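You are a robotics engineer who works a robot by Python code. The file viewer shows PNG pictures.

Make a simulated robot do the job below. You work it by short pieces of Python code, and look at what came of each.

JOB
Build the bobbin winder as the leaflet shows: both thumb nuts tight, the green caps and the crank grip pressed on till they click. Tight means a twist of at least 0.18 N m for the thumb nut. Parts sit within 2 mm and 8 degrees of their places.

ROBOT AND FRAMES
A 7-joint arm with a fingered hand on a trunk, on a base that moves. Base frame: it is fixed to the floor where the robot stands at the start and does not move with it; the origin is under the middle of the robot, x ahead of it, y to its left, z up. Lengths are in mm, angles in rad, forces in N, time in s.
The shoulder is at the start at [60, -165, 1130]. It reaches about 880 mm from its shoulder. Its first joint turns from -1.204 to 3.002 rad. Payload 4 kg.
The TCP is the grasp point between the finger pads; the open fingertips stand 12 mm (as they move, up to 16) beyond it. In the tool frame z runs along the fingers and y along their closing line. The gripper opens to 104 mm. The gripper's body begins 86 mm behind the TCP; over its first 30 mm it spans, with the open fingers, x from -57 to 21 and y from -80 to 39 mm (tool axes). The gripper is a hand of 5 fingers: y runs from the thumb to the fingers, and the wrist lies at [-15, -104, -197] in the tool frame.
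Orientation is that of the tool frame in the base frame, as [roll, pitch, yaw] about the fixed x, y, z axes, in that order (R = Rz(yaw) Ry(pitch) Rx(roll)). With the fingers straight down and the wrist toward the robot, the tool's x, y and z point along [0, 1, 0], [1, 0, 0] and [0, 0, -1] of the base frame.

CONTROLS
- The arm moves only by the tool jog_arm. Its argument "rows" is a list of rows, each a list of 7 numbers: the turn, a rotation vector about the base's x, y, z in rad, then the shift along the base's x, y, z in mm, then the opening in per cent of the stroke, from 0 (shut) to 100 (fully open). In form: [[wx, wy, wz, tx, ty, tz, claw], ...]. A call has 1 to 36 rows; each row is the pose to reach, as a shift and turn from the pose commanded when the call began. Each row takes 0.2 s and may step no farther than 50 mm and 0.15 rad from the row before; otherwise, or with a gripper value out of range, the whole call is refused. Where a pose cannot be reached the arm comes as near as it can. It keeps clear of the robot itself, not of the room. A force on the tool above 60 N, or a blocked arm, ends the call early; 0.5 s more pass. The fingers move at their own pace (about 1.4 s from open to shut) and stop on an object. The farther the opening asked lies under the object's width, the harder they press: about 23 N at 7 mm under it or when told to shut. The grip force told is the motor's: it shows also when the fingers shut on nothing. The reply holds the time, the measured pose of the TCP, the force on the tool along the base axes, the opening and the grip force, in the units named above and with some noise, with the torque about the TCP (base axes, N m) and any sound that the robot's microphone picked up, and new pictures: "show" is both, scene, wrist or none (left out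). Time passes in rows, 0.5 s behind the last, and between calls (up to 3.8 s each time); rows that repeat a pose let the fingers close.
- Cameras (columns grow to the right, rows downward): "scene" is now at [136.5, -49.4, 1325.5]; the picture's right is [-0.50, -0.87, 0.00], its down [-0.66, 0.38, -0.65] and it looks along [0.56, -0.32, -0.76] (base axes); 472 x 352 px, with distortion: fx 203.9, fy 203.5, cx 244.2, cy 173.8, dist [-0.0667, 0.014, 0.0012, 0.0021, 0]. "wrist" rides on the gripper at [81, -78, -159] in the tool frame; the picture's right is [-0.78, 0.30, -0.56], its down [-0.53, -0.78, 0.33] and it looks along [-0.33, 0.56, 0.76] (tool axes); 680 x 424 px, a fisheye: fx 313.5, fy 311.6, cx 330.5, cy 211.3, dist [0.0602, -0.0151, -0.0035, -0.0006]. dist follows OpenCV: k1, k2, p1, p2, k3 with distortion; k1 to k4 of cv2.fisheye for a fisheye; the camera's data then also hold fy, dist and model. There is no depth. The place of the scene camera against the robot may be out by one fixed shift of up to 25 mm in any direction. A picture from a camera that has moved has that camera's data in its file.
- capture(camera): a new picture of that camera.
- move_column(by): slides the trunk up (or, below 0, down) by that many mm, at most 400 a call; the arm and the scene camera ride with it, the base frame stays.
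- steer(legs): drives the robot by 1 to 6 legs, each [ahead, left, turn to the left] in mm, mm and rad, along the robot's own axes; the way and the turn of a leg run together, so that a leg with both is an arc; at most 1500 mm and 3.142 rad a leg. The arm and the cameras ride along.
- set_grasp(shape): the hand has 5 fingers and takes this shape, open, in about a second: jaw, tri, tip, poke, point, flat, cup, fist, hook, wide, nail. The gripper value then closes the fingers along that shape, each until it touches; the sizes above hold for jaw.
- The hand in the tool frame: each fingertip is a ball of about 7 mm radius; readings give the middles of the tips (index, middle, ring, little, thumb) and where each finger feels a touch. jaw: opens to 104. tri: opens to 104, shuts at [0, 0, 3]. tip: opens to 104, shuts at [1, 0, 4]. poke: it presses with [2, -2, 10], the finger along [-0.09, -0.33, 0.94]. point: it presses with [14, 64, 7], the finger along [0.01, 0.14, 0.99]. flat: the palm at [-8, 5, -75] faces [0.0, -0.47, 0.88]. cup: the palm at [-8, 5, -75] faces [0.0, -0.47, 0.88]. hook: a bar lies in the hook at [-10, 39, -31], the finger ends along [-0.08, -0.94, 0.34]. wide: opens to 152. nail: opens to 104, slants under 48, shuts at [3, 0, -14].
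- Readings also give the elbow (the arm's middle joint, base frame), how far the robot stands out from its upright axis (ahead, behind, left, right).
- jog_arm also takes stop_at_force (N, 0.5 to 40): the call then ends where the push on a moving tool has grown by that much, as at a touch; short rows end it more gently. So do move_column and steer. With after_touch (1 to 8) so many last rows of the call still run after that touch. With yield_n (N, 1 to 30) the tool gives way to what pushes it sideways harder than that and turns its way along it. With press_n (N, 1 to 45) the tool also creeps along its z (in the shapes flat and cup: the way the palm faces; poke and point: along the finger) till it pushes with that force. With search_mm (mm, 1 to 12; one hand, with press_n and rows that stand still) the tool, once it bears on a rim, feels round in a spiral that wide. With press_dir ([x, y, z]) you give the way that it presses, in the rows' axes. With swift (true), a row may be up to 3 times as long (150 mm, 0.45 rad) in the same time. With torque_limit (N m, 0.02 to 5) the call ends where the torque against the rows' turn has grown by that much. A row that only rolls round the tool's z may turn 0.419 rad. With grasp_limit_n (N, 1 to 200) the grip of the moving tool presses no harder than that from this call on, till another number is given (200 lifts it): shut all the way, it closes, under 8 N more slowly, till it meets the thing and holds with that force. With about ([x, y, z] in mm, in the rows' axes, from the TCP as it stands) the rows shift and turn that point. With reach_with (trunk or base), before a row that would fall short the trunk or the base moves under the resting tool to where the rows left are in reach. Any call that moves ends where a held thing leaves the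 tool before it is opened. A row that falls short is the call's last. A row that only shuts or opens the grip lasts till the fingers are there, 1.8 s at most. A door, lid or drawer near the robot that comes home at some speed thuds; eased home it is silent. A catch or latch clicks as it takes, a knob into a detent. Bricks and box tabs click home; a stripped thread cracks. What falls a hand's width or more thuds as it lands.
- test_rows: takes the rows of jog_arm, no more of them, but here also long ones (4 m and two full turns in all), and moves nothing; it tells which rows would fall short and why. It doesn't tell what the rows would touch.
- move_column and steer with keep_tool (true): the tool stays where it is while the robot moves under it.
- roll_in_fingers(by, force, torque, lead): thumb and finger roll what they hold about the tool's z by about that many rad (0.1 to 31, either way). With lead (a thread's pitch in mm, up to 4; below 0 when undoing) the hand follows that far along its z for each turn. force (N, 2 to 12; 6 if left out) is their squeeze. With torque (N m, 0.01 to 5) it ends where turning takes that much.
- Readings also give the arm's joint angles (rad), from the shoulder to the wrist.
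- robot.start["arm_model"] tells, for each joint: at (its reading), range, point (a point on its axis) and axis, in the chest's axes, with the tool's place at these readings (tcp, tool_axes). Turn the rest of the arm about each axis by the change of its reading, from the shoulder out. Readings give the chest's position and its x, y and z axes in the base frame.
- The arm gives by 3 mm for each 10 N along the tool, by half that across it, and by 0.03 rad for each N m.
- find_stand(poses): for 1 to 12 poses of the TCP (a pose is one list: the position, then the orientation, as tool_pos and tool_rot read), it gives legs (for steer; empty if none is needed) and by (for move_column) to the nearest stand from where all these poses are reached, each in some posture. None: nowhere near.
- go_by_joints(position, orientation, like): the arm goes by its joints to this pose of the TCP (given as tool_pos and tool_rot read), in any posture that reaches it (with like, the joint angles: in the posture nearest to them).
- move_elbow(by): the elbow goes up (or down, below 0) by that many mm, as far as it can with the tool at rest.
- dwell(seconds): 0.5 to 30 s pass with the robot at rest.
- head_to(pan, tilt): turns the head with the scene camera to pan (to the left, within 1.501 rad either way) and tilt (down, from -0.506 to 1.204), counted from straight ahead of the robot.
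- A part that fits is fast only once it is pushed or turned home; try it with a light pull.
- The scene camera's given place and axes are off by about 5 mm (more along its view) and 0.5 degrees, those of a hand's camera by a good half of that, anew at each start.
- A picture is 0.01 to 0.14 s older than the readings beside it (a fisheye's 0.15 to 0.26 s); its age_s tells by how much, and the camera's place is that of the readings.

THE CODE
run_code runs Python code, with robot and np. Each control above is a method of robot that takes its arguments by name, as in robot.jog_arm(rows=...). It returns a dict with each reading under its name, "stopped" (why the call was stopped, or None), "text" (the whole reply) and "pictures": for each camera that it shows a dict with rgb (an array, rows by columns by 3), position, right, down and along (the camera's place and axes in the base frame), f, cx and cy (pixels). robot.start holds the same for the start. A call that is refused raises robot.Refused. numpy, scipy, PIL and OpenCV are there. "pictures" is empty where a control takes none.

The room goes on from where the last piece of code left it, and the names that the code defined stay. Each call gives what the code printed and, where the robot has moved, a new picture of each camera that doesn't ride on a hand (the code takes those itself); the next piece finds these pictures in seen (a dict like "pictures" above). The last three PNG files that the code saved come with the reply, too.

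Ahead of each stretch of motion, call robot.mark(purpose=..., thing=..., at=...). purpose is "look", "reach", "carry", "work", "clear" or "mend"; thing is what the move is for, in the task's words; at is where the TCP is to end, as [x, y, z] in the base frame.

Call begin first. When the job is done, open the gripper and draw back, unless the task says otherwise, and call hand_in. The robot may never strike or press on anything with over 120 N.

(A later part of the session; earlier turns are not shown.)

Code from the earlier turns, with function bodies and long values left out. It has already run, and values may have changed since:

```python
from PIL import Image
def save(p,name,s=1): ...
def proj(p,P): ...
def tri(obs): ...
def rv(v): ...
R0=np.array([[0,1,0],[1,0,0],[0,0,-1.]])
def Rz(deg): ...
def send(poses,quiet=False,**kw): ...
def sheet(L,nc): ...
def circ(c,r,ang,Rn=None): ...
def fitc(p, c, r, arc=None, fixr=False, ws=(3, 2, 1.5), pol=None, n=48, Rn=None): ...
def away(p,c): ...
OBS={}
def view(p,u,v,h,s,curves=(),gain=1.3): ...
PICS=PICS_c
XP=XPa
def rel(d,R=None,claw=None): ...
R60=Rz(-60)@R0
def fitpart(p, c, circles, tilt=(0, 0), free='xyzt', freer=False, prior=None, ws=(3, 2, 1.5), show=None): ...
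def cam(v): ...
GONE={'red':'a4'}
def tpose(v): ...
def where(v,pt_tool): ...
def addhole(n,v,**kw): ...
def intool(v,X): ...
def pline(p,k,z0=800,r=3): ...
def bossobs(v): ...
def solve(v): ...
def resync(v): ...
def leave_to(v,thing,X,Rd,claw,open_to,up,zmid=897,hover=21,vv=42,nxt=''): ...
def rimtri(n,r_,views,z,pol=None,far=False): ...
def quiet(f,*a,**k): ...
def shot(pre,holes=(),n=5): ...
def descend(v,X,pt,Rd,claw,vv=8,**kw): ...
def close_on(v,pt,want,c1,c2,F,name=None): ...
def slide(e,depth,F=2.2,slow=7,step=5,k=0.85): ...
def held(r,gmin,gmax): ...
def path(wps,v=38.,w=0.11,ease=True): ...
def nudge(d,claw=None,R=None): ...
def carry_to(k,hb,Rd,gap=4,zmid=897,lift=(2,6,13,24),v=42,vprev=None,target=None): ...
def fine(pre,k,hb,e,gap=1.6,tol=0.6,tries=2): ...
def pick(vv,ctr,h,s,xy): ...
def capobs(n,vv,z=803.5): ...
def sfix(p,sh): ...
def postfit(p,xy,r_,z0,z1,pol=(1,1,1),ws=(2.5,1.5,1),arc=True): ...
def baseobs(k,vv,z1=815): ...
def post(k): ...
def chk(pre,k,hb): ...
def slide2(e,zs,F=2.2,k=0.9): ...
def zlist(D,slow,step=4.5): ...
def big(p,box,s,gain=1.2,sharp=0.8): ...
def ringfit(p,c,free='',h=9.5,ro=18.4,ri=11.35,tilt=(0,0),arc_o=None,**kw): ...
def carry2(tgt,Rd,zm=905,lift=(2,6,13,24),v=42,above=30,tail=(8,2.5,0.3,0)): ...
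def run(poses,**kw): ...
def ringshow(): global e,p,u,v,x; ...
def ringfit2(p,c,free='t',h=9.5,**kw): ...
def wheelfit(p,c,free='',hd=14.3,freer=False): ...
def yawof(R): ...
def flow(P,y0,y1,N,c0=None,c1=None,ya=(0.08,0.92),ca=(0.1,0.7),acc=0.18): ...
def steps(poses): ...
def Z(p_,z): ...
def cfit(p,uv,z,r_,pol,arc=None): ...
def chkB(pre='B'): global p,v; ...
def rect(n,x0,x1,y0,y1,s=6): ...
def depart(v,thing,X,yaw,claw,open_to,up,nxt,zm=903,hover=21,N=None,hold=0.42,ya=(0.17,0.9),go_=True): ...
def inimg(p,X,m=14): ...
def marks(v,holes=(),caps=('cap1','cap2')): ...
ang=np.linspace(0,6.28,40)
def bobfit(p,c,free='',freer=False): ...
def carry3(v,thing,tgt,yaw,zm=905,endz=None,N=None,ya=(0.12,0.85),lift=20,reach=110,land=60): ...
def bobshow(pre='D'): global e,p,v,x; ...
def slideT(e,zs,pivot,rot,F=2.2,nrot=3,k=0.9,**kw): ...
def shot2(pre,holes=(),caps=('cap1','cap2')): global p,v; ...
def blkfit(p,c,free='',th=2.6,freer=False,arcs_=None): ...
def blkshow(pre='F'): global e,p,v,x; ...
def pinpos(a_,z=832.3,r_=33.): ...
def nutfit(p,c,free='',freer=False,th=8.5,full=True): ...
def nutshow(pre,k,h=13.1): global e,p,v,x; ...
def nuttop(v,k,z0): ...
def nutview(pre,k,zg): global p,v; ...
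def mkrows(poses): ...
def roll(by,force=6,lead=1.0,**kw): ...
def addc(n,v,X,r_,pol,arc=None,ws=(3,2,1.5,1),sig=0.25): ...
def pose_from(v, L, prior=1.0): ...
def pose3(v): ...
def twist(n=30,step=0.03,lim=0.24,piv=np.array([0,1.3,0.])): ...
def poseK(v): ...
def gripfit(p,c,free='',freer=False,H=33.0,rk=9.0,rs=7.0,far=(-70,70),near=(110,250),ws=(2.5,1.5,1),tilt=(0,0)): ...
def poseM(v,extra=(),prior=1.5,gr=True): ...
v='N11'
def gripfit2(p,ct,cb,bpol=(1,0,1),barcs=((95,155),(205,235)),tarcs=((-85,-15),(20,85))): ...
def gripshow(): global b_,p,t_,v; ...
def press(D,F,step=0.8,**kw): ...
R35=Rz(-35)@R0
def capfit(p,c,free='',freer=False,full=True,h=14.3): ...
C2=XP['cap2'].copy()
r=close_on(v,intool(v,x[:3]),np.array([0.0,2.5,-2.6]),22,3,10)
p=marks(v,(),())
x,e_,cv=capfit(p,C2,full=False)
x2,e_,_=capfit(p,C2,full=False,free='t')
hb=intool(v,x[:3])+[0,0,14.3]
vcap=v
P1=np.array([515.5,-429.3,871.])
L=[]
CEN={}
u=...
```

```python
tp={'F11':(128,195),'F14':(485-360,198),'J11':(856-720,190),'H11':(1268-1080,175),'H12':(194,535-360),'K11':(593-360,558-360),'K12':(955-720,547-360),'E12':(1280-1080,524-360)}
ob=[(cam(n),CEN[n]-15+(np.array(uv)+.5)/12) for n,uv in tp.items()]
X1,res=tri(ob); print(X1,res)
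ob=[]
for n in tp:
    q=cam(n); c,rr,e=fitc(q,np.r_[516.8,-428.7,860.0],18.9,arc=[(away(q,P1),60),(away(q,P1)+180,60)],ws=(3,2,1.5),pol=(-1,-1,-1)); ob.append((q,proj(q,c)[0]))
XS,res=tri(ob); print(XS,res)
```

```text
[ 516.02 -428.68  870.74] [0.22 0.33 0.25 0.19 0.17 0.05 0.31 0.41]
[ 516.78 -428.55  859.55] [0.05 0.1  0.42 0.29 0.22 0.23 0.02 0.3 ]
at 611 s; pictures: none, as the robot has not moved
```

```python
TIP={1:X1.copy(),4:np.r_[post(4)[:2],845.7]}
r=carry3(vcap,'green cap',TIP[1]+[0,0,4.5]-R60@hb,-60,zm=903,endz=872.0,land=50); print(r['fingertips'])
def capshow(pre,k,bg=(1,0,1)):
    global v,p,x,e,xt
    v,_=chk(pre,k,hb); p=cam(v); c0=where(v,hb-[0,0,14.3]); a=away(p,c0)
    C=[(0,8.8,[(a-75,a-15),(a+50,a+85)],(1,-0.6,0.7)),(-14.3,8.7,[(a+105,a+200)],bg)]
    x,e_,cv=fitpart(p,c0,C,free='',ws=(3,2,1.5,1)); xt,e2,cv2_=fitpart(p,c0,C,free='t',ws=(3,2,1.5,1))
    xb=xt[:3]+rv([xt[3],xt[4],0])@[0,0,-14.3]
    print('level fit',np.round(x[:3]-[0,0,14.3]-TIP[k],2),round(e_,2),intool(v,x[:3]),'| tilt fit foot',np.round(xb-TIP[k],2),np.round(np.degrees(xt[3:5]),1),round(e2,2))
    if k==1: c,rr,e3=fitc(p,XS,18.9,arc=[(a+165,70)],fixr=True,ws=(3,2,1.5),pol=(-1,-1,-1)); print('spool',np.round(c-XS,2),round(e3,2)); ref=[(proj(p,circ(XS,18.9,ang)),'red'),(proj(p,circ([*TIP[1][:2],860],3,ang[::3])),'red')]
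    else: c,rr,e3=fitc(p,np.r_[TIP[4][:2],834.3],10.4,arc=[(a+160,55)],fixr=True,ws=(2,1.5),pol=None); print('bobbin',np.round(c-TIP[4],2),round(e3,2)); ref=[(proj(p,circ(np.r_[TIP[4][:2],834.3],10.4,ang)),'red'),(proj(p,circ([*TIP[4][:2],834.3],3,ang[::3])),'red')]
    e=xb-TIP[k]; u=proj(p,c0-[0,0,12])[0]
    Image.fromarray(np.hstack([view(p,u[0]-4,u[1],44,8,[],gain=1.4),view(p,u[0]-4,u[1],44,8,cv2_+ref+[(proj(p,circ(TIP[k],2,ang[::3])),'cyan')],gain=1.4)])).save('c.png')
capshow('P',1)
```

```text
23 (np.float64(36.56893593049095), np.float64(0.030186566954093115))
t=616.1 pos=[ 511.5 -427.7  887.5] cmd-err=[-2.81 -0.35  0.81] rotErr=[ 0.35 -0.19 -0.03] F=[0.9, -0.5, -0.4] T=[0.01, 0.01, 0.0] gap=10.5 gf=9.8 stop=None | touch: [[4.4, 9.4, 3.2], [-5.8, 7.8, 4.0], -, -, [-0.5, -7.7, 1.9]] | joints allow a turn about the tool's z of: [4.887, -1.047]
[[9.4, 11.9, 3.4], [-9.5, 11.0, 3.7], [-25.7, -3.9, -65.3], [-37.3, -5.4, -70.3], [0.2, -12.3, 2.7]]
P11 part-post [-1.66  0.84  6.45] n 68
level fit [-1.44 -1.01  5.79] 0.14 [ 0.44  2.99 -2.85] | tilt fit foot [-1.15 -0.54  5.86] [ 5.  -2.2] 0.12
spool [0.02 0.93 0.  ] 0.09
at 616 s; pictures: scene, c.png
```

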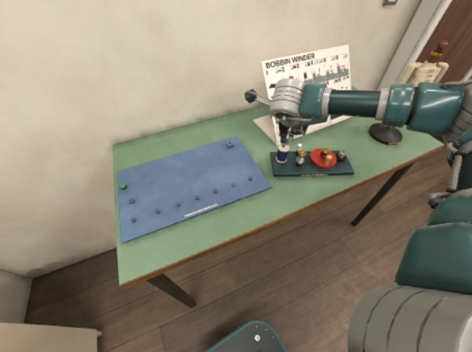

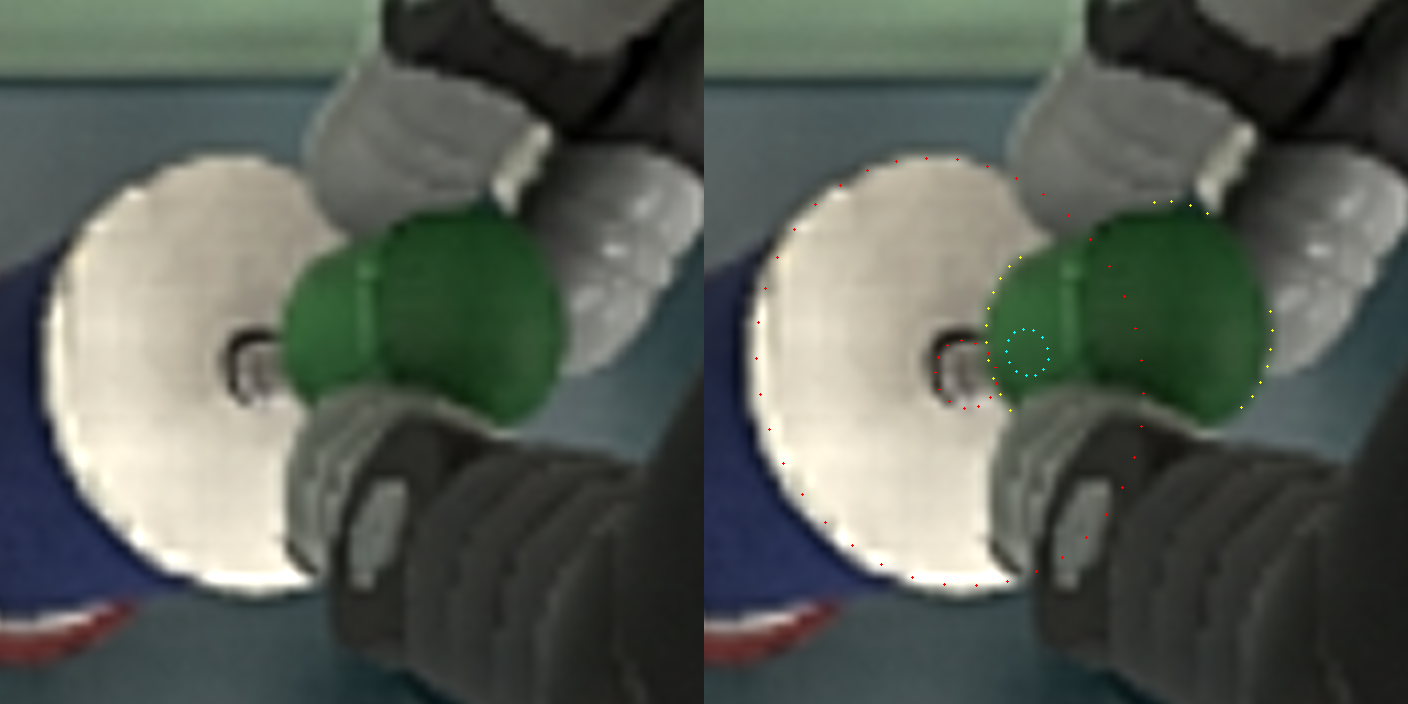

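```python
hb=np.r_[intool(v,TIP[1]+e)[:2],hb[2]]; print(hb)
zs=[-1,-2.5,-3.8,-4.9,-5.8,-6.7,-7.7,-9,-11,-13,-14.3,-15.4,-16.4]
r=slide2(np.array([-1.15,-0.6]),zs,F=2.5,k=0.95); print(r.get('heard')); capshow('P',1)
```

```text
[ 0.85  2.77 11.45]
t=618.3 pos=[ 513.2 -426.7  881.4] cmd-err=[0. 0. 0.] rotErr=[0. 0. 0.] F=[0.0, -1.9, 0.3] T=[-0.02, 0.0, 0.02] gap=10.4 gf=10.3 stop=stopped in row 8: the force on the tool changed by as much as was asked; the commanded pose now lies on the row's line, as far along as the tool got | touch: [[4.8, 8.4, 3.3], [-5.6, 8.4, 4.4], -, -, [-0.3, -6.5, 3.0]] | joints allow a turn about the tool's z of: [4.887, -1.047] | stopped in row 8: the force on the tool changed by as much as was asked; the commanded pose now lies on the row's line, as far along as the tool got
[[9.4, 11.9, 3.4], [-8.4, 10.9, 4.3], [-25.7, -3.9, -65.3], [-37.3, -5.4, -70.3], [0.2, -12.3, 2.7]]
None
P12 part-post [ 0.09 -0.04 -1.06] n 68
level fit [-0.45 -0.77 -1.73] 0.11 [ 0.37  2.4  -2.85] | tilt fit foot [-0.22 -0.55 -1.71] [ 1.9 -1.8] 0.12
spool [0.15 0.98 0.  ] 0.11
at 618 s; pictures: scene, c.png
```

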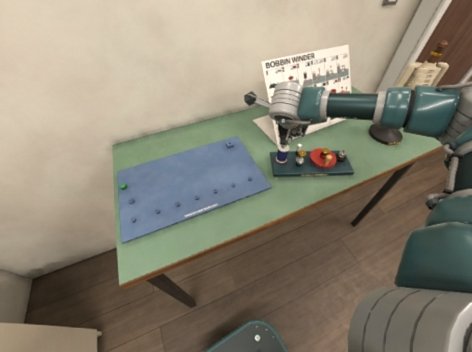

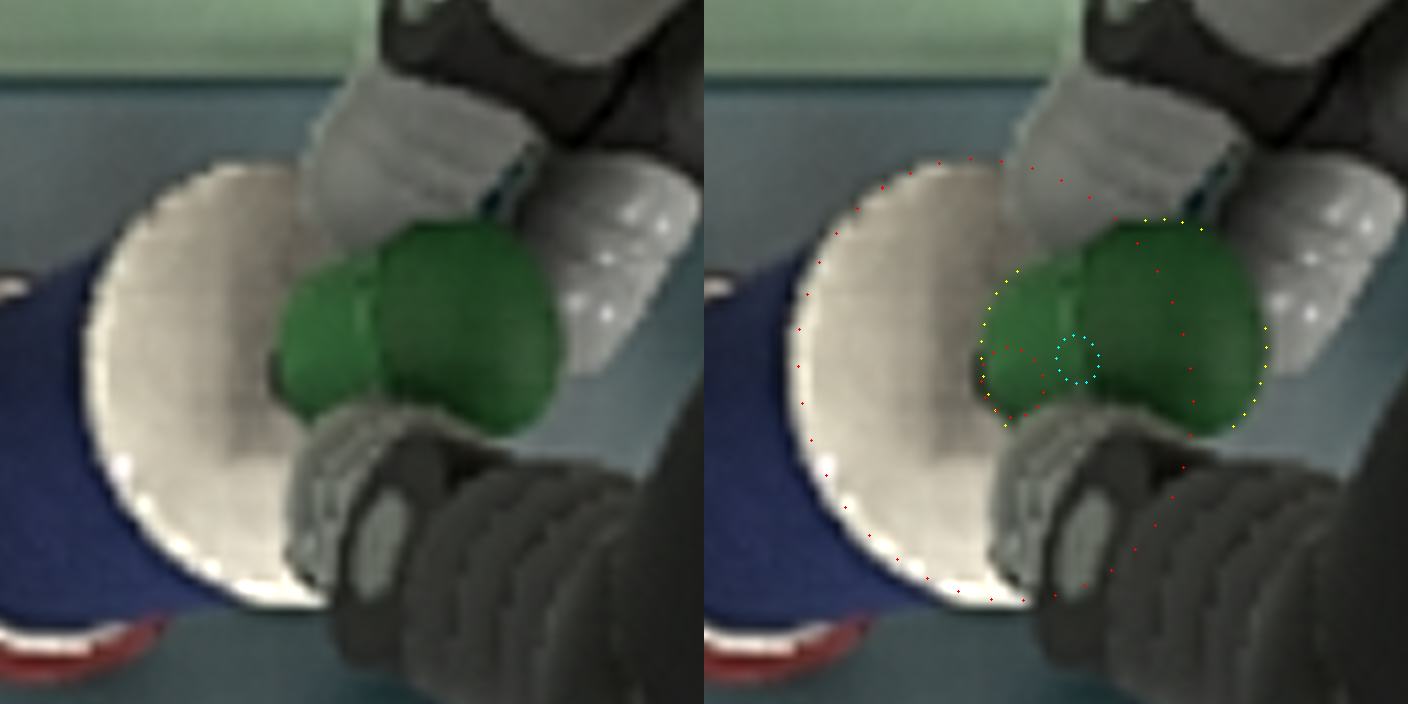

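```python
zs=[-0.8,-1.6,-2.5,-3.5,-5,-6.5,-7.8,-8.8,-9.8]
r=send([rel([0,0,z]) for z in zs],stop_at_force=4.0); print(r.get('heard'),r['fingertips']); capshow('P',1)
```

```text
t=620.4 pos=[ 514.4 -428.1  871.6] cmd-err=[ 1.2 -1.4  0. ] rotErr=[ 0.01 -0.26 -0.  ] F=[0.8, -1.8, 0.9] T=[-0.04, 0.0, -0.01] gap=10.1 gf=9.7 stop=None | touch: [[5.2, 8.7, 2.4], [-6.7, 8.2, 3.8], -, -, [-0.2, -6.5, 2.0]] | joints allow a turn about the tool's z of: [4.887, -1.047]
None [[9.4, 12.8, 4.4], [-8.5, 11.6, 2.5], [-25.7, -3.9, -65.3], [-37.3, -5.4, -70.3], [0.2, -12.3, 2.7]]
P13 part-post [ 0.09 -0.3  -8.93] n 64
level fit [-0.26 -1.11 -9.62] 0.23 [ 0.51  2.58 -2.85] | tilt fit foot [ 0.   -0.96 -9.58] [ 4.1 -0.9] 0.21
spool [0.34 1.05 0.  ] 0.19
at 620 s; pictures: scene, c.png
```

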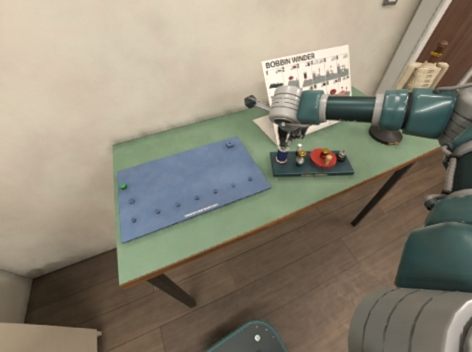

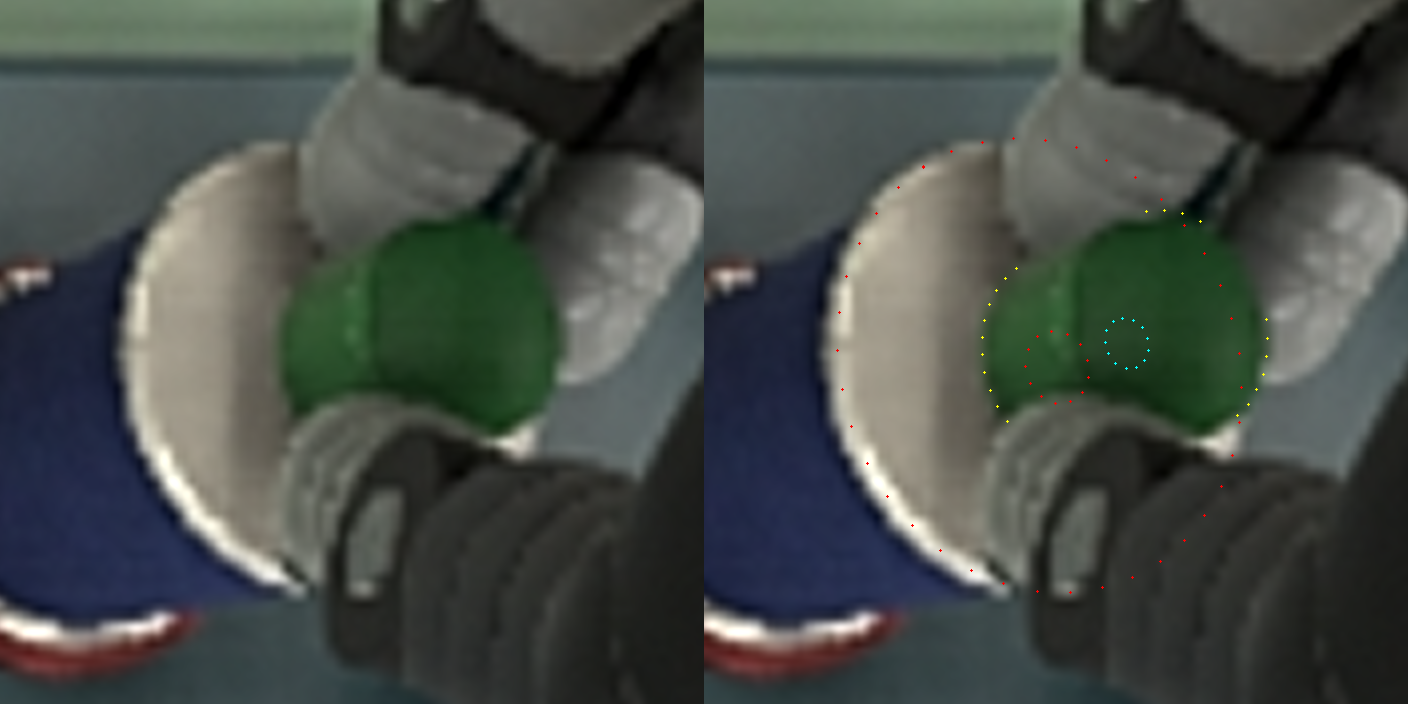

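```python
robot.mark(purpose='work',thing='green cap on the spool pin',at=[514.4,-428.1,869.5])
r=press(11,15,grasp_limit_n=20); print(r.get('touch')); capshow('P',1)
```

```text
t=623.5 pos=[ 512.7 -428.2  870.7] cmd-err=[0. 0. 0.] rotErr=[0. 0. 0.] F=[-3.5, -2.8, 3.9] T=[-0.14, 0.11, -0.04] gap=9.3 gf=19.9 stop=stopped in row 13: the force on the tool changed by as much as was asked; the commanded pose now lies on the row's line, as far along as the tool got | touch: [[7.2, 9.1, 3.2], [-3.9, 7.1, 9.2], -, -, [1.2, -7.6, 3.0]] | joints allow a turn about the tool's z of: [4.887, -1.047] | heard: snap | stopped in row 13: the force on the tool changed by as much as was asked; the commanded pose now lies on the row's line, as far along as the tool got
{'time': 623.5, 'tool_pos': [512.7, -428.2, 870.7], 'force': [-3.5, -2.8, 3.9], 'torque': [-0.14, 0.11, -0.04], 'finger_gap': 9.3, 'gripper_force': 19.9, 'fingertips': [[10.1, 12.7, 2.9], [-7.7, 10.6, 2.8], [-25.7, -3.9, -65.3], [-37.3, -5.4, -70.3], [-0.3, -11.0, 3.0]], "joints allow a turn about the tool's z of": [4.887, -1.047], 'heard': 'snap', 'stopped in row 13': "the force on the tool changed by as much as was asked; the commanded pose now lies on the row's line, as far along as the tool got"}
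[[7.2, 9.1, 3.2], [-3.9, 7.1, 9.2], None, None, [1.2, -7.6, 3.0]]
P14 part-post [ -1.43  -1.15 -12.26] n 63
level fit [ -0.31  -1.98 -12.96] 0.21 [ 1.73  3.39 -2.84] | tilt fit foot [  0.02  -1.3  -12.86] [ 6.1 -2.7] 0.1
spool [-0.3   1.09  0.  ] 0.1
at 624 s; pictures: scene, c.png
```

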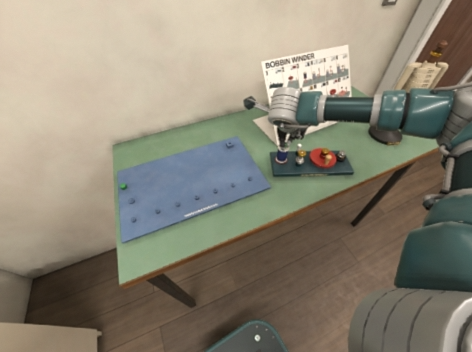

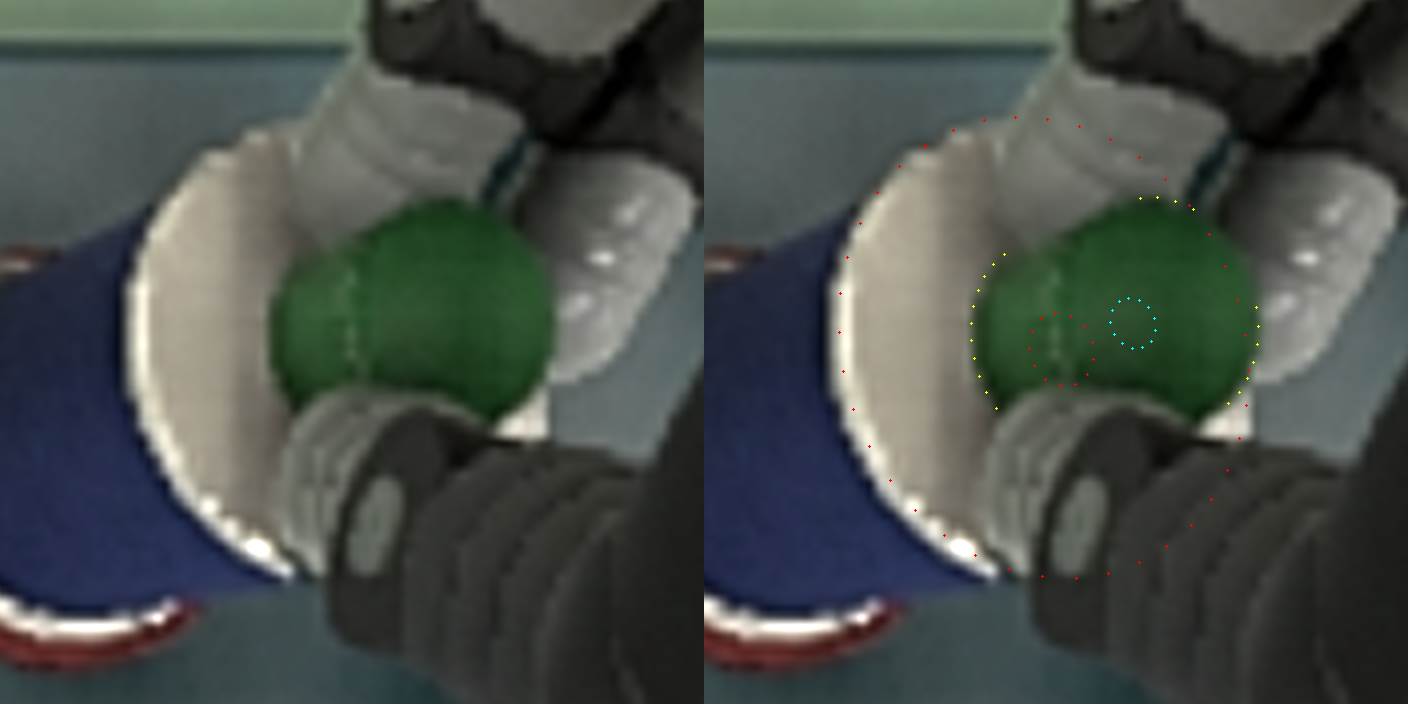

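```python
r=send([rel([0.5,0.3,z]) for z in (1.0,2.0,2.7,3.2,3.5,3.5,3.5)],stop_at_force=8.0); print(r.get('mean force'),r.get('heard')); capshow('P',1)
```

```text
t=626.0 pos=[ 511.2 -426.5  871.1] cmd-err=[0. 0. 0.] rotErr=[0. 0. 0.] F=[-6.1, 1.1, -1.3] T=[-0.1, 0.02, 0.0] gap=6.2 gf=16.5 stop=stopped in row 7: the force on the tool changed by as much as was asked; the commanded pose now lies on the row's line, as far along as the tool got | mean force: [-1.87, 1.43, -5.67] | touch: [[7.2, 12.1, 3.8], [-5.5, 5.8, 2.7], -, -, [-0.3, -5.1, 1.7]] | joints allow a turn about the tool's z of: [4.887, -1.047] | stopped in row 7: the force on the tool changed by as much as was asked; the commanded pose now lies on the row's line, as far along as the tool got
[-1.87, 1.43, -5.67] None
P15 part-post [ -2.79   0.37 -10.37] n 63
level fit [ -0.06  -0.4  -11.07] 0.19 [ 3.12  4.08 -2.85] | tilt fit foot [ 0.1   3.81 -9.38] [27.5 -6.4] 0.22
spool [0.1  1.16 0.  ] 0.14
at 626 s; pictures: scene, c.png
```

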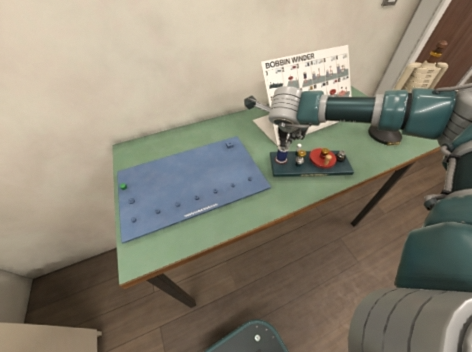

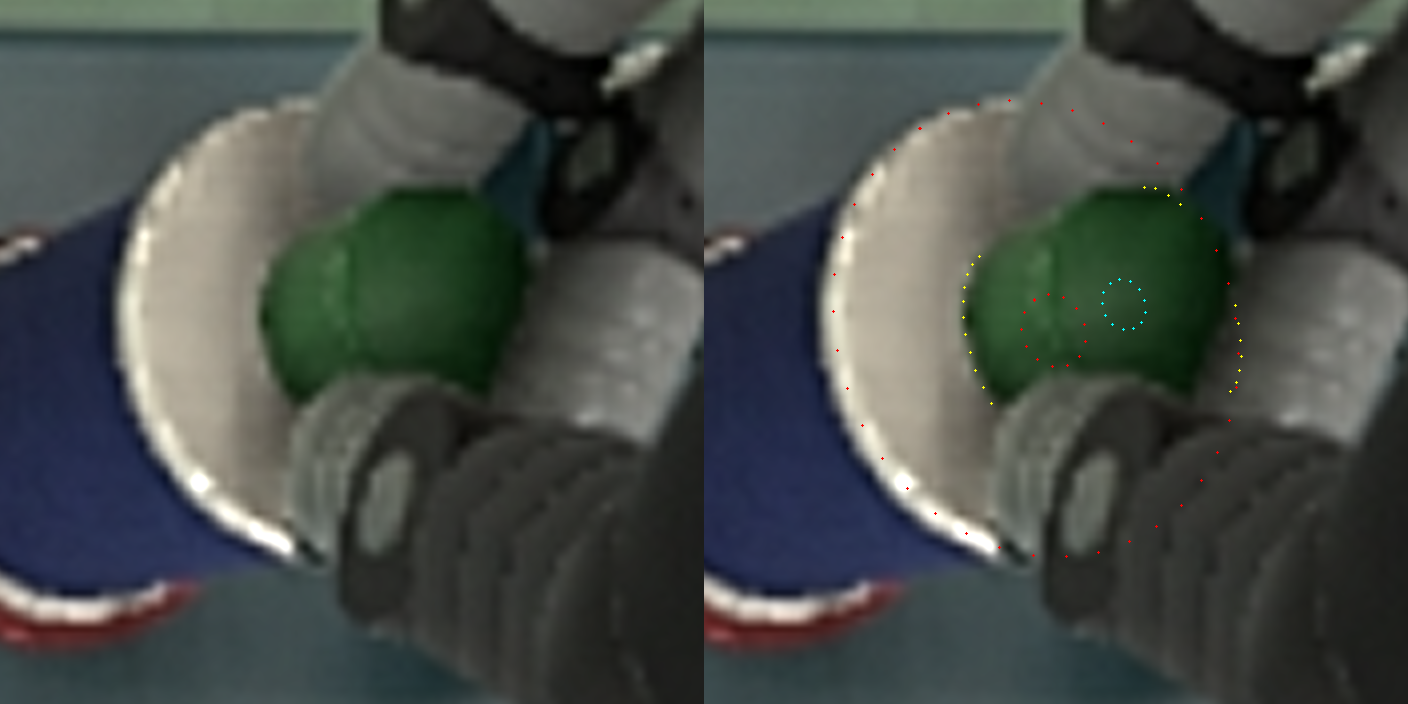

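```python
robot.mark(purpose='clear',thing='green cap on the spool pin',at=[513.0,-427.0,895.0])
r=send([rel([1.0,-0.3,0.5],claw=29.)]); print(r.get('heard'),r['fingertips'])
v,_=chk('P',1,hb); p=cam(v)
for z in (860.0,861.0):
    x,e_,cv=fitpart(p,np.r_[TIP[1][:2],z+14.3],[(0,8.8,[(away(p,TIP[1])-80,away(p,TIP[1])+70)],(1,-0.6,0.7)),(-14.3,8.7,[(away(p,TIP[1])+105,away(p,TIP[1])+235)],(1,0,1))],free='',ws=(3,2,1.5,1)); print(z,x[:3]-TIP[1],e_)
u=proj(p,x[:3]-[0,0,10])[0]; Image.fromarray(view(p,u[0]-10,u[1],60,7,cv+[(proj(p,circ(XS,18.9,ang)),'red')],gain=1.4)).save('c.png')
```

```text
t=626.6 pos=[ 512.7 -427.7  870.5] cmd-err=[ 0.5 -0.9 -1.1] rotErr=[-0.01  0.13 -0.  ] F=[-5.0, 0.1, -2.0] T=[0.01, 0.0, -0.02] gap=9.3 gf=0.1 stop=None | touch: [[6.4, 10.9, 3.7], [-6.4, 2.8, 4.3], -, -, [1.2, -6.3, 1.1]] | joints allow a turn about the tool's z of: [4.887, -1.047]
None [[10.2, 15.8, 4.5], [-10.1, 0.1, -2.2], [-25.7, -3.9, -65.3], [-37.3, -5.4, -70.3], [0.8, -12.3, 2.6]]
P16 part-post [ -1.99  -0.37 -10.61] n 64
860.0 [ 0.02 -0.28  3.56] 0.1560027385122662
861.0 [0.17 0.36 4.56] 0.2073867184058164
at 627 s; pictures: scene, c.png
```

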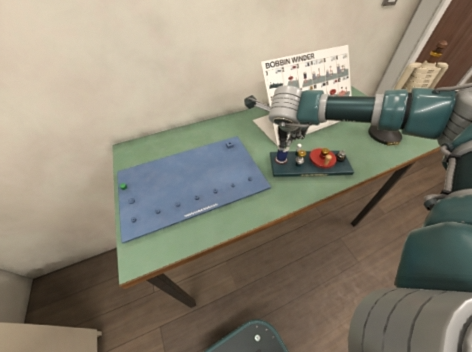

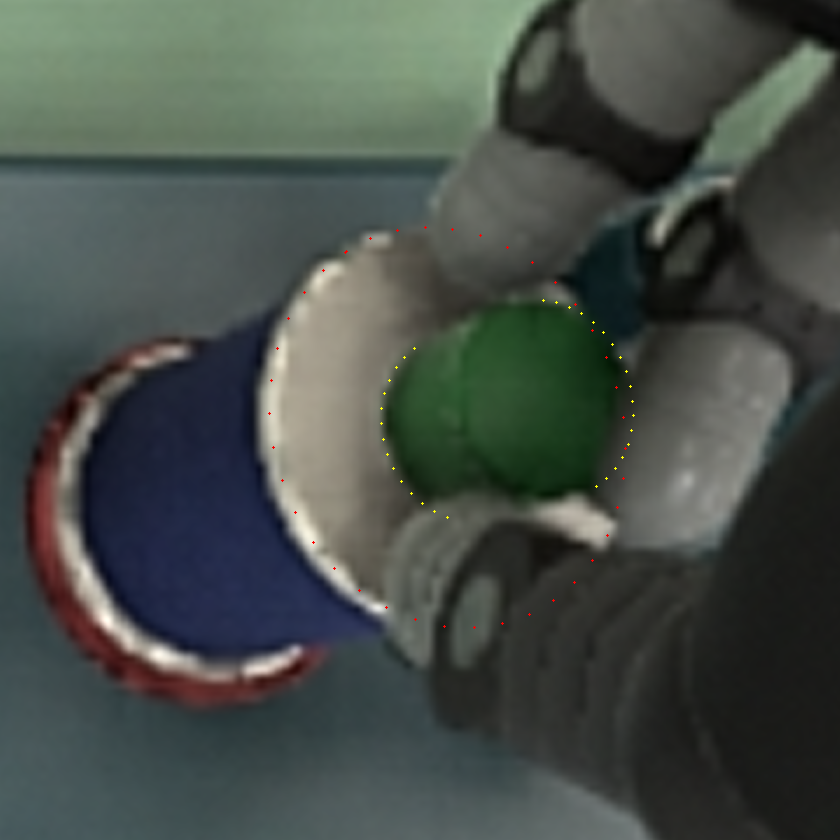

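```python
v,_=chk('P',1,hb); p=cam(v)
a=away(p,TIP[1])
for z in (860.0,861.0):
    x,e_,cv=fitpart(p,np.r_[TIP[1][:2],z+14.3],[(0,8.8,[(a-80,a+70)],(1,-0.6,0.7)),(-14.3,8.7,[(a+105,a+235)],(1,0,1))],free='',ws=(3,2,1.5,1)); print(z,x[:3]-TIP[1],e_)
u=proj(p,x[:3]-[0,0,10])[0]; Image.fromarray(view(p,u[0]-10,u[1],60,7,cv+[(proj(p,circ(XS,18.9,ang)),'red')],gain=1.4)).save('c.png'); print(tpose(v)[0])
```

```text
P17 part-post [ -2.    -0.34 -10.51] n 65
860.0 [ 0.05 -0.26  3.56] 0.2114974017985417
861.0 [0.19 0.38 4.56] 0.2936790370294214
[ 512.06 -427.81  870.97]
at 627 s; pictures: c.png
```

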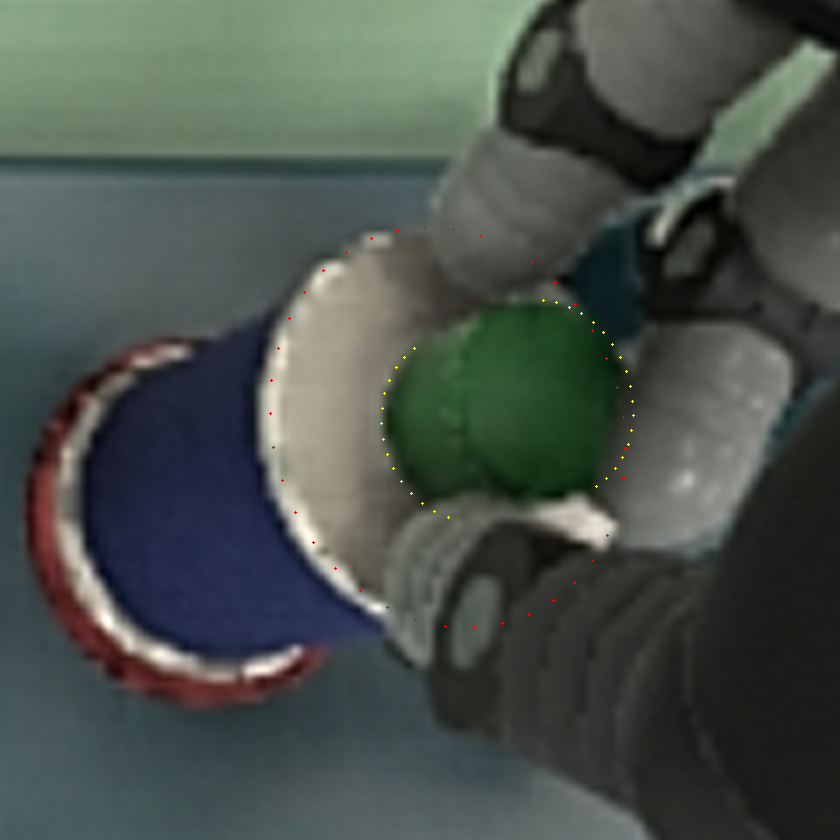

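```python
r=send([rel([-1.5,0,0.3],claw=33.),rel([-1.8,0,0.5],claw=36.),rel([-1.8,0,0.5],claw=36.)]); print(r.get('heard'),r['fingertips'],r.get('touch'))
v,_=chk('P',1,hb); p=cam(v)
for z in (860.0,861.0):
    x,e_,cv=fitpart(p,np.r_[TIP[1][:2],z+14.3],[(0,8.8,[(a-80,a+70)],(1,-0.6,0.7)),(-14.3,8.7,[(a+105,a+235)],(1,0,1))],free='',ws=(3,2,1.5,1)); print(z,x[:3]-TIP[1],e_)
u=proj(p,x[:3]-[0,0,10])[0]; Image.fromarray(view(p,u[0]-10,u[1],60,7,cv+[(proj(p,circ(XS,18.9,ang)),'red')],gain=1.4)).save('c.png'); print(tpose(v)[0])
```

```text
t=628.0 pos=[ 512.5 -426.7  872.4] cmd-err=[2.1 0.1 0.3] rotErr=[0.28 0.09 0.  ] F=[0.4, 0.7, -0.5] T=[-0.01, 0.01, 0.02] gap=36.3 gf=0.0 stop=None | joints allow a turn about the tool's z of: [4.887, -1.047]
None [[9.2, 26.3, 3.9], [-9.8, 25.9, 3.8], [-25.5, -6.8, -55.5], [-35.9, -7.9, -62.1], [-1.0, -27.8, 2.7]] None
P18 part-post [-2.02  0.72 -9.81] n 63
860.0 [ 0.12 -0.4   3.56] 0.13007864744555406
861.0 [0.29 0.23 4.56] 0.17357296450941462
[ 512.02 -426.76  871.65]
at 628 s; pictures: scene, c.png
```

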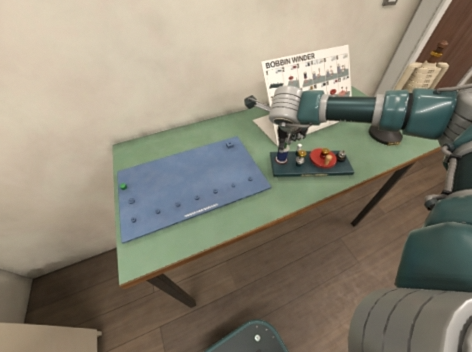

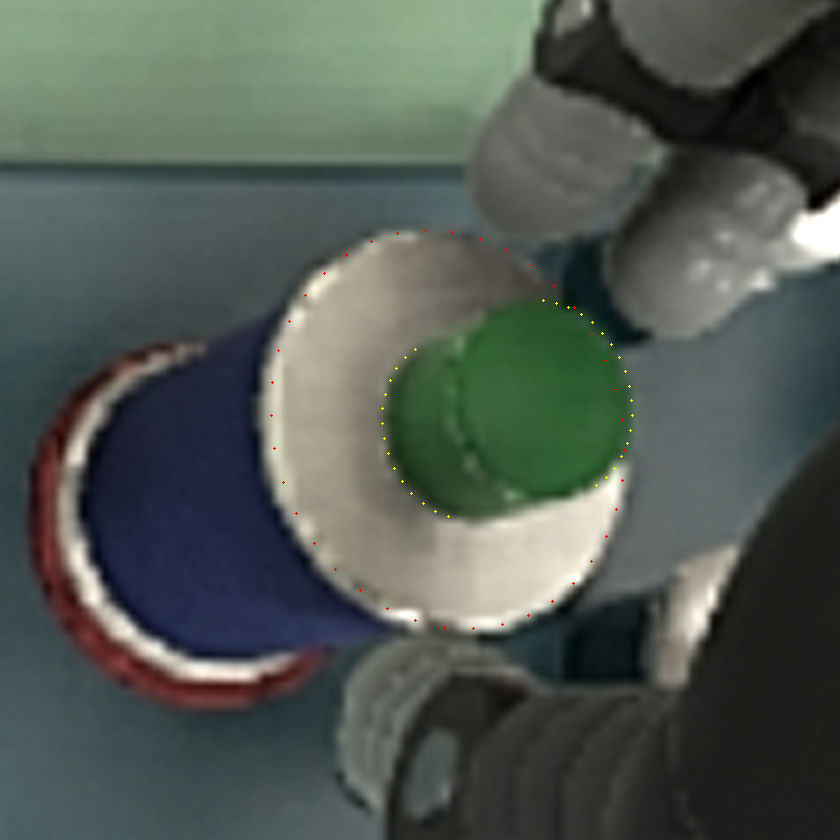

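```python
C1=XP['cap1'].copy()
print(robot.test_rows(rows=mkrows([(np.array([560,-280,900.]),Rz(-50)@R0,50),(C1+[0,0,21],R35,50),(C1+[0,0,-4],R35,50)]))['text'].split('\n')[0])
r=depart(v,'green cap on the spool pin',C1,-35,31,None,20,'second green cap',zm=900,hold=0.2,ya=(0.12,0.85))
shot2('Q',(),('cap1',))
x,e_,cv=capfit(p,C1); print(x,e_,intool(v,x[:3]),intool(v,C1))
u=proj(p,C1)[0]; Image.fromarray(view(p,u[0],u[1],40,11,cv,gain=1.6)).save('c.png'); save(PICS[v],'w.png',2)
```

```text
every row is in reach
24 (np.float64(33.81690078557051), np.float64(0.029057338498450436))
t=633.6 pos=[680.2  81.2 827.8] cmd-err=[ 0.32 -0.36  1.71] rotErr=[-0.04  0.14  0.06] F=[-0.7, -0.3, 0.1] T=[-0.03, 0.0, 0.02] gap=32.2 gf=0.0 stop=None | joints allow a turn about the tool's z of: [0.349, -1.222]
[('standb', [0.1, 0.5]), ('tfl', [-0.0, -0.1])] [681.01  81.25 826.93] [ 0.18 -0.06 -0.07]
[680.88  79.99 805.09   0.     0.     8.8    8.8    8.7 ] 0.09972003273291916 [-1.06  0.62 21.84] [-0.34 -1.1  21.84]
at 634 s; pictures: scene, c.png, w.png
```

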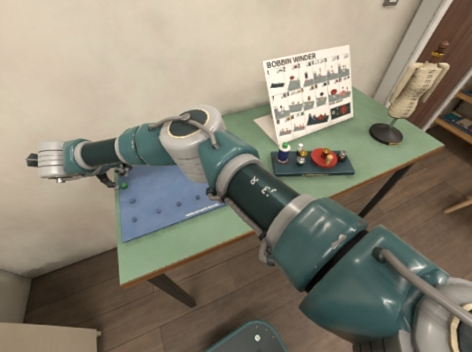

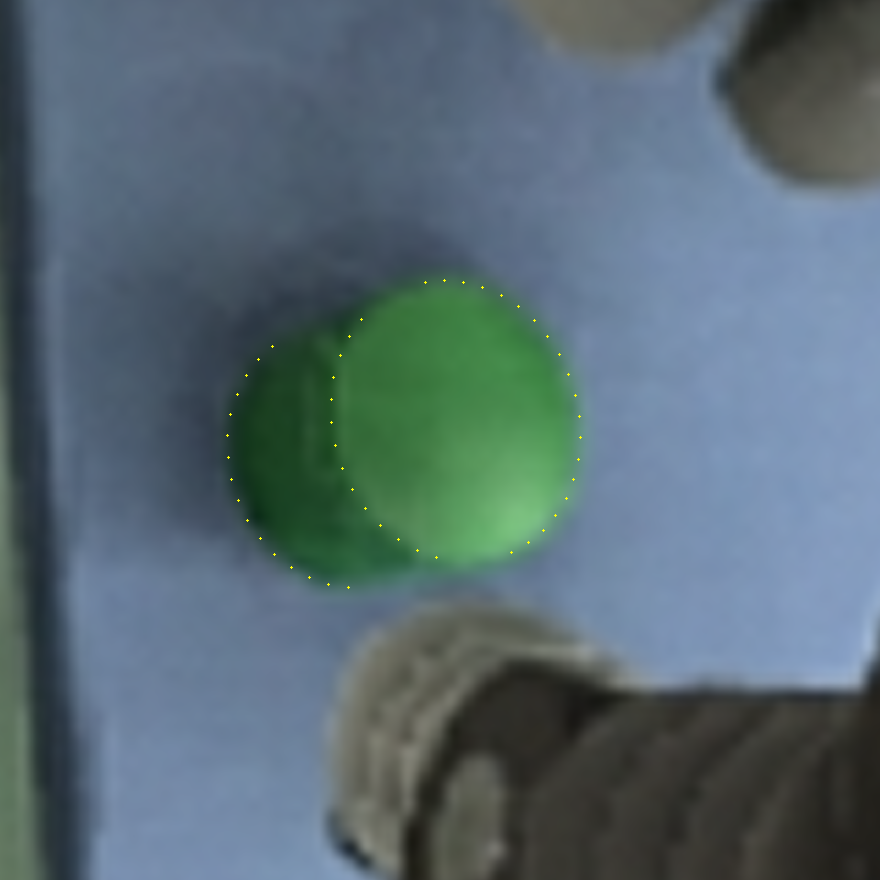

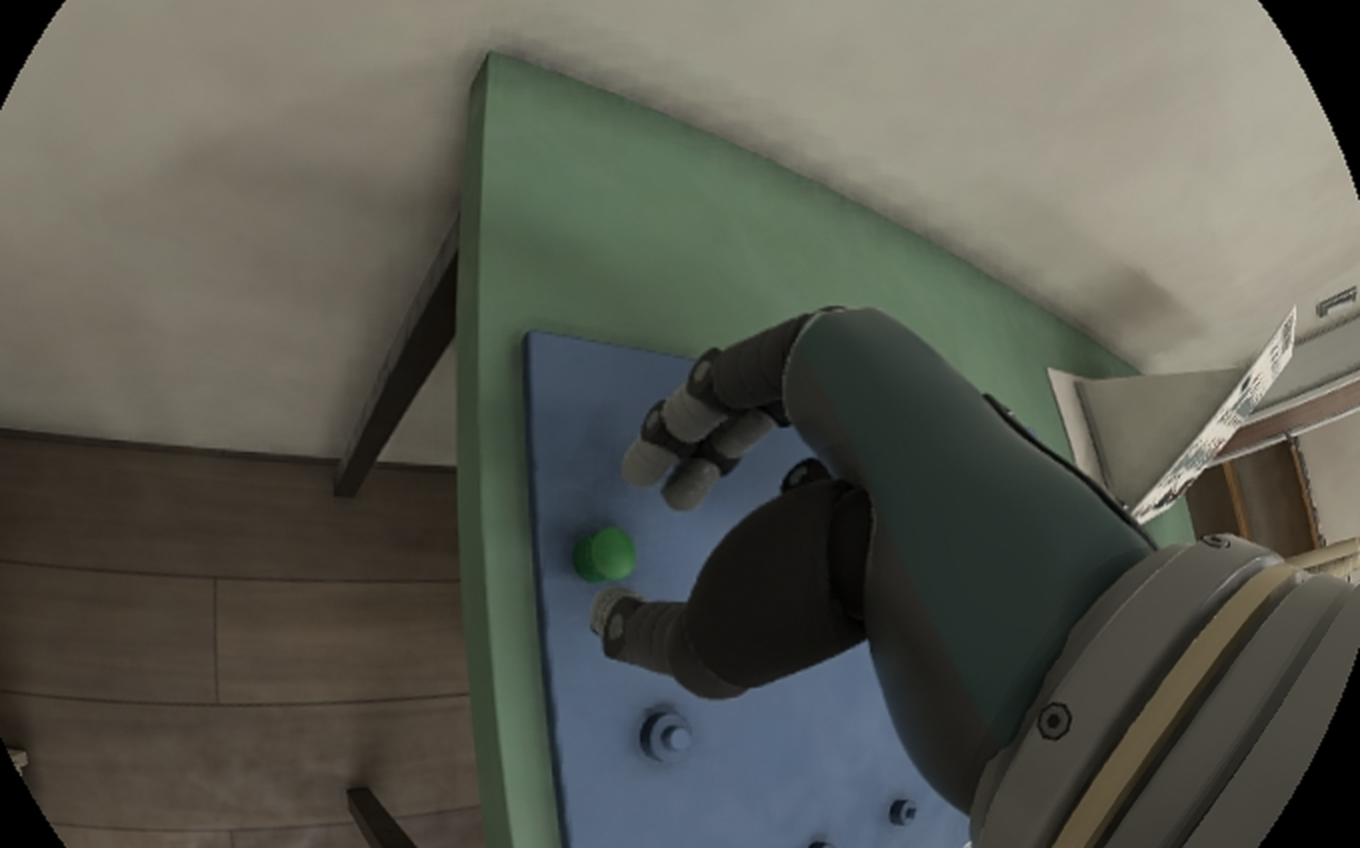

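```python
OBS['cap1'][v]=proj(p,x[:3])[0]; p=marks(v,(),()); C1=XP['cap1'].copy(); x,e_,cv=capfit(p,C1); print(x[:3],intool(v,x[:3]))
r=descend(v,x[:3],[-0.2,2.5,-2.3],R35,26.,vv=7,stop_at_force=3.0)
shot2('Q',(),()); x,e_,cv=capfit(p,C1); OBS['cap1'][v]=proj(p,x[:3])[0]; p=marks(v,(),()); x,e_,cv=capfit(p,C1); print(x,e_,intool(v,x[:3]),intool(v,C1),r['fingertips'])
u=proj(p,C1)[0]; Image.fromarray(view(p,u[0],u[1],40,11,cv,gain=1.6)).save('c.png')
```

```text
[('cap1', [0.3, -0.3]), ('standb', [-0.1, 1.2]), ('tfl', [-0.4, 0.2])] [680.23  82.27 826.67] [-0.57  0.86 -0.25]
[680.06  81.24 805.2 ] [-0.91  0.47 21.47]
t=635.3 pos=[676.9  82.3 801.3] cmd-err=[-0.88  0.17 -1.01] rotErr=[-0.09  0.21  0.15] F=[0.0, 0.4, 0.0] T=[0.05, 0.0, 0.01] gap=27.2 gf=0.1 stop=None | joints allow a turn about the tool's z of: [0.349, -1.222]
[('matfr', [0.1, 0.1]), ('standb', [-0.1, 0.7])] [678.32  81.6  801.83] [0.48 0.05 0.13]
[('cap1', [-0.1, 0.1]), ('matfr', [0.2, -0.0]), ('standb', [-0.0, 0.6])] [678.71  81.29 801.96] [ 0.85 -0.27  0.26]
[679.82  81.61 805.2    0.     0.     8.8    8.8    8.7 ] 0.18231526299819695 [ 0.88  0.73 -3.24] [ 0.86  0.84 -3.24] [[7.9, 20.8, 4.2], [-9.0, 19.8, 2.8], [-25.1, -7.0, -55.2], [-35.7, -8.8, -60.6], [0.1, -20.5, 2.8]]
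at 635 s; pictures: scene, c.png
```

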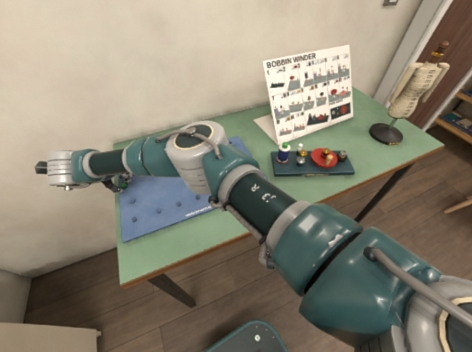

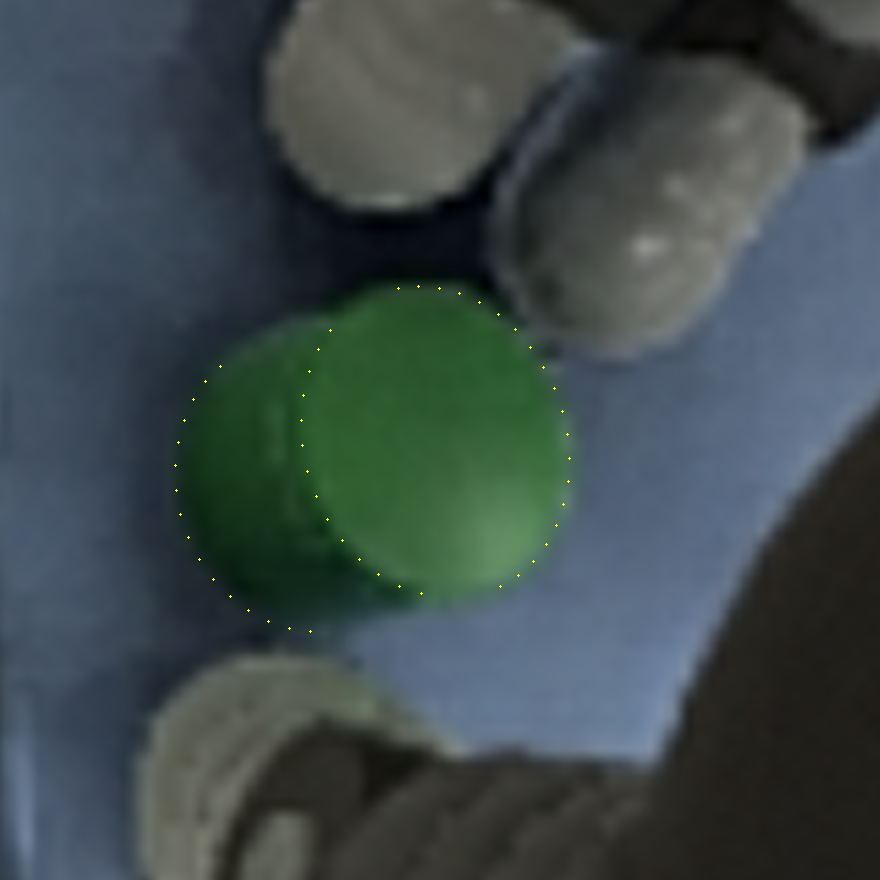

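```python
t_,R_=tpose(v); d=R_@(intool(v,x[:3])-np.array([-0.2,2.3,-2.8]))
r=send([rel(d*0.8,claw=24.),rel(d,claw=21.),rel(d,claw=19.),rel(d,claw=3.),rel(d,claw=3.)],grasp_limit_n=10); print(r['fingertips'],r.get('touch'))
GONE['cap1']='Q13'; shot2('Q',(),()); OBS['cap1'].pop(v,None); p=marks(v,(),())
x,e_,cv=capfit(p,C1,full=False); print(x,e_,intool(v,x[:3]))
x2,e_,_=capfit(p,C1,full=False,free='t'); print(x2,np.degrees(x2[3:5]),e_)
u=proj(p,C1)[0]; Image.fromarray(view(p,u[0],u[1],40,11,cv,gain=1.8)).save('c.png')
```

```text
t=637.4 pos=[677.4  81.4 802.7] cmd-err=[ 0.29 -2.51 -0.05] rotErr=[-0.09  0.21  0.15] F=[-0.2, -0.5, 0.3] T=[-0.02, -0.03, -0.02] gap=12.3 gf=9.6 stop=None | mean force: [0.14, 0.04, -0.23] | touch: [[4.1, 9.1, 2.9], [-6.2, 7.9, 1.2], -, -, [-0.8, -6.3, 2.2]] | joints allow a turn about the tool's z of: [0.349, -1.222]
[[8.8, 11.8, 3.7], [-9.6, 11.5, 3.0], [-24.8, -6.5, -58.8], [-36.3, -8.3, -65.7], [-0.3, -11.0, 2.4]] [[4.1, 9.1, 2.9], [-6.2, 7.9, 1.2], None, None, [-0.8, -6.3, 2.2]]
[('standb', [-0.0, 0.6])] [677.87  82.08 802.17] [0.32 0.02 0.14]
[('standb', [-0.0, 0.6])] [677.87  82.08 802.17] [0.32 0.02 0.14]
[679.83  80.64 805.2    0.     0.     8.8    8.8    8.7 ] 0.1796881439438507 [-0.07  2.43 -3.03]
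[680.01  80.57 805.2    0.02   0.06   8.8    8.8    8.7 ] [0.94 3.66] 0.2185141812233573
at 637 s; pictures: scene, c.png
```

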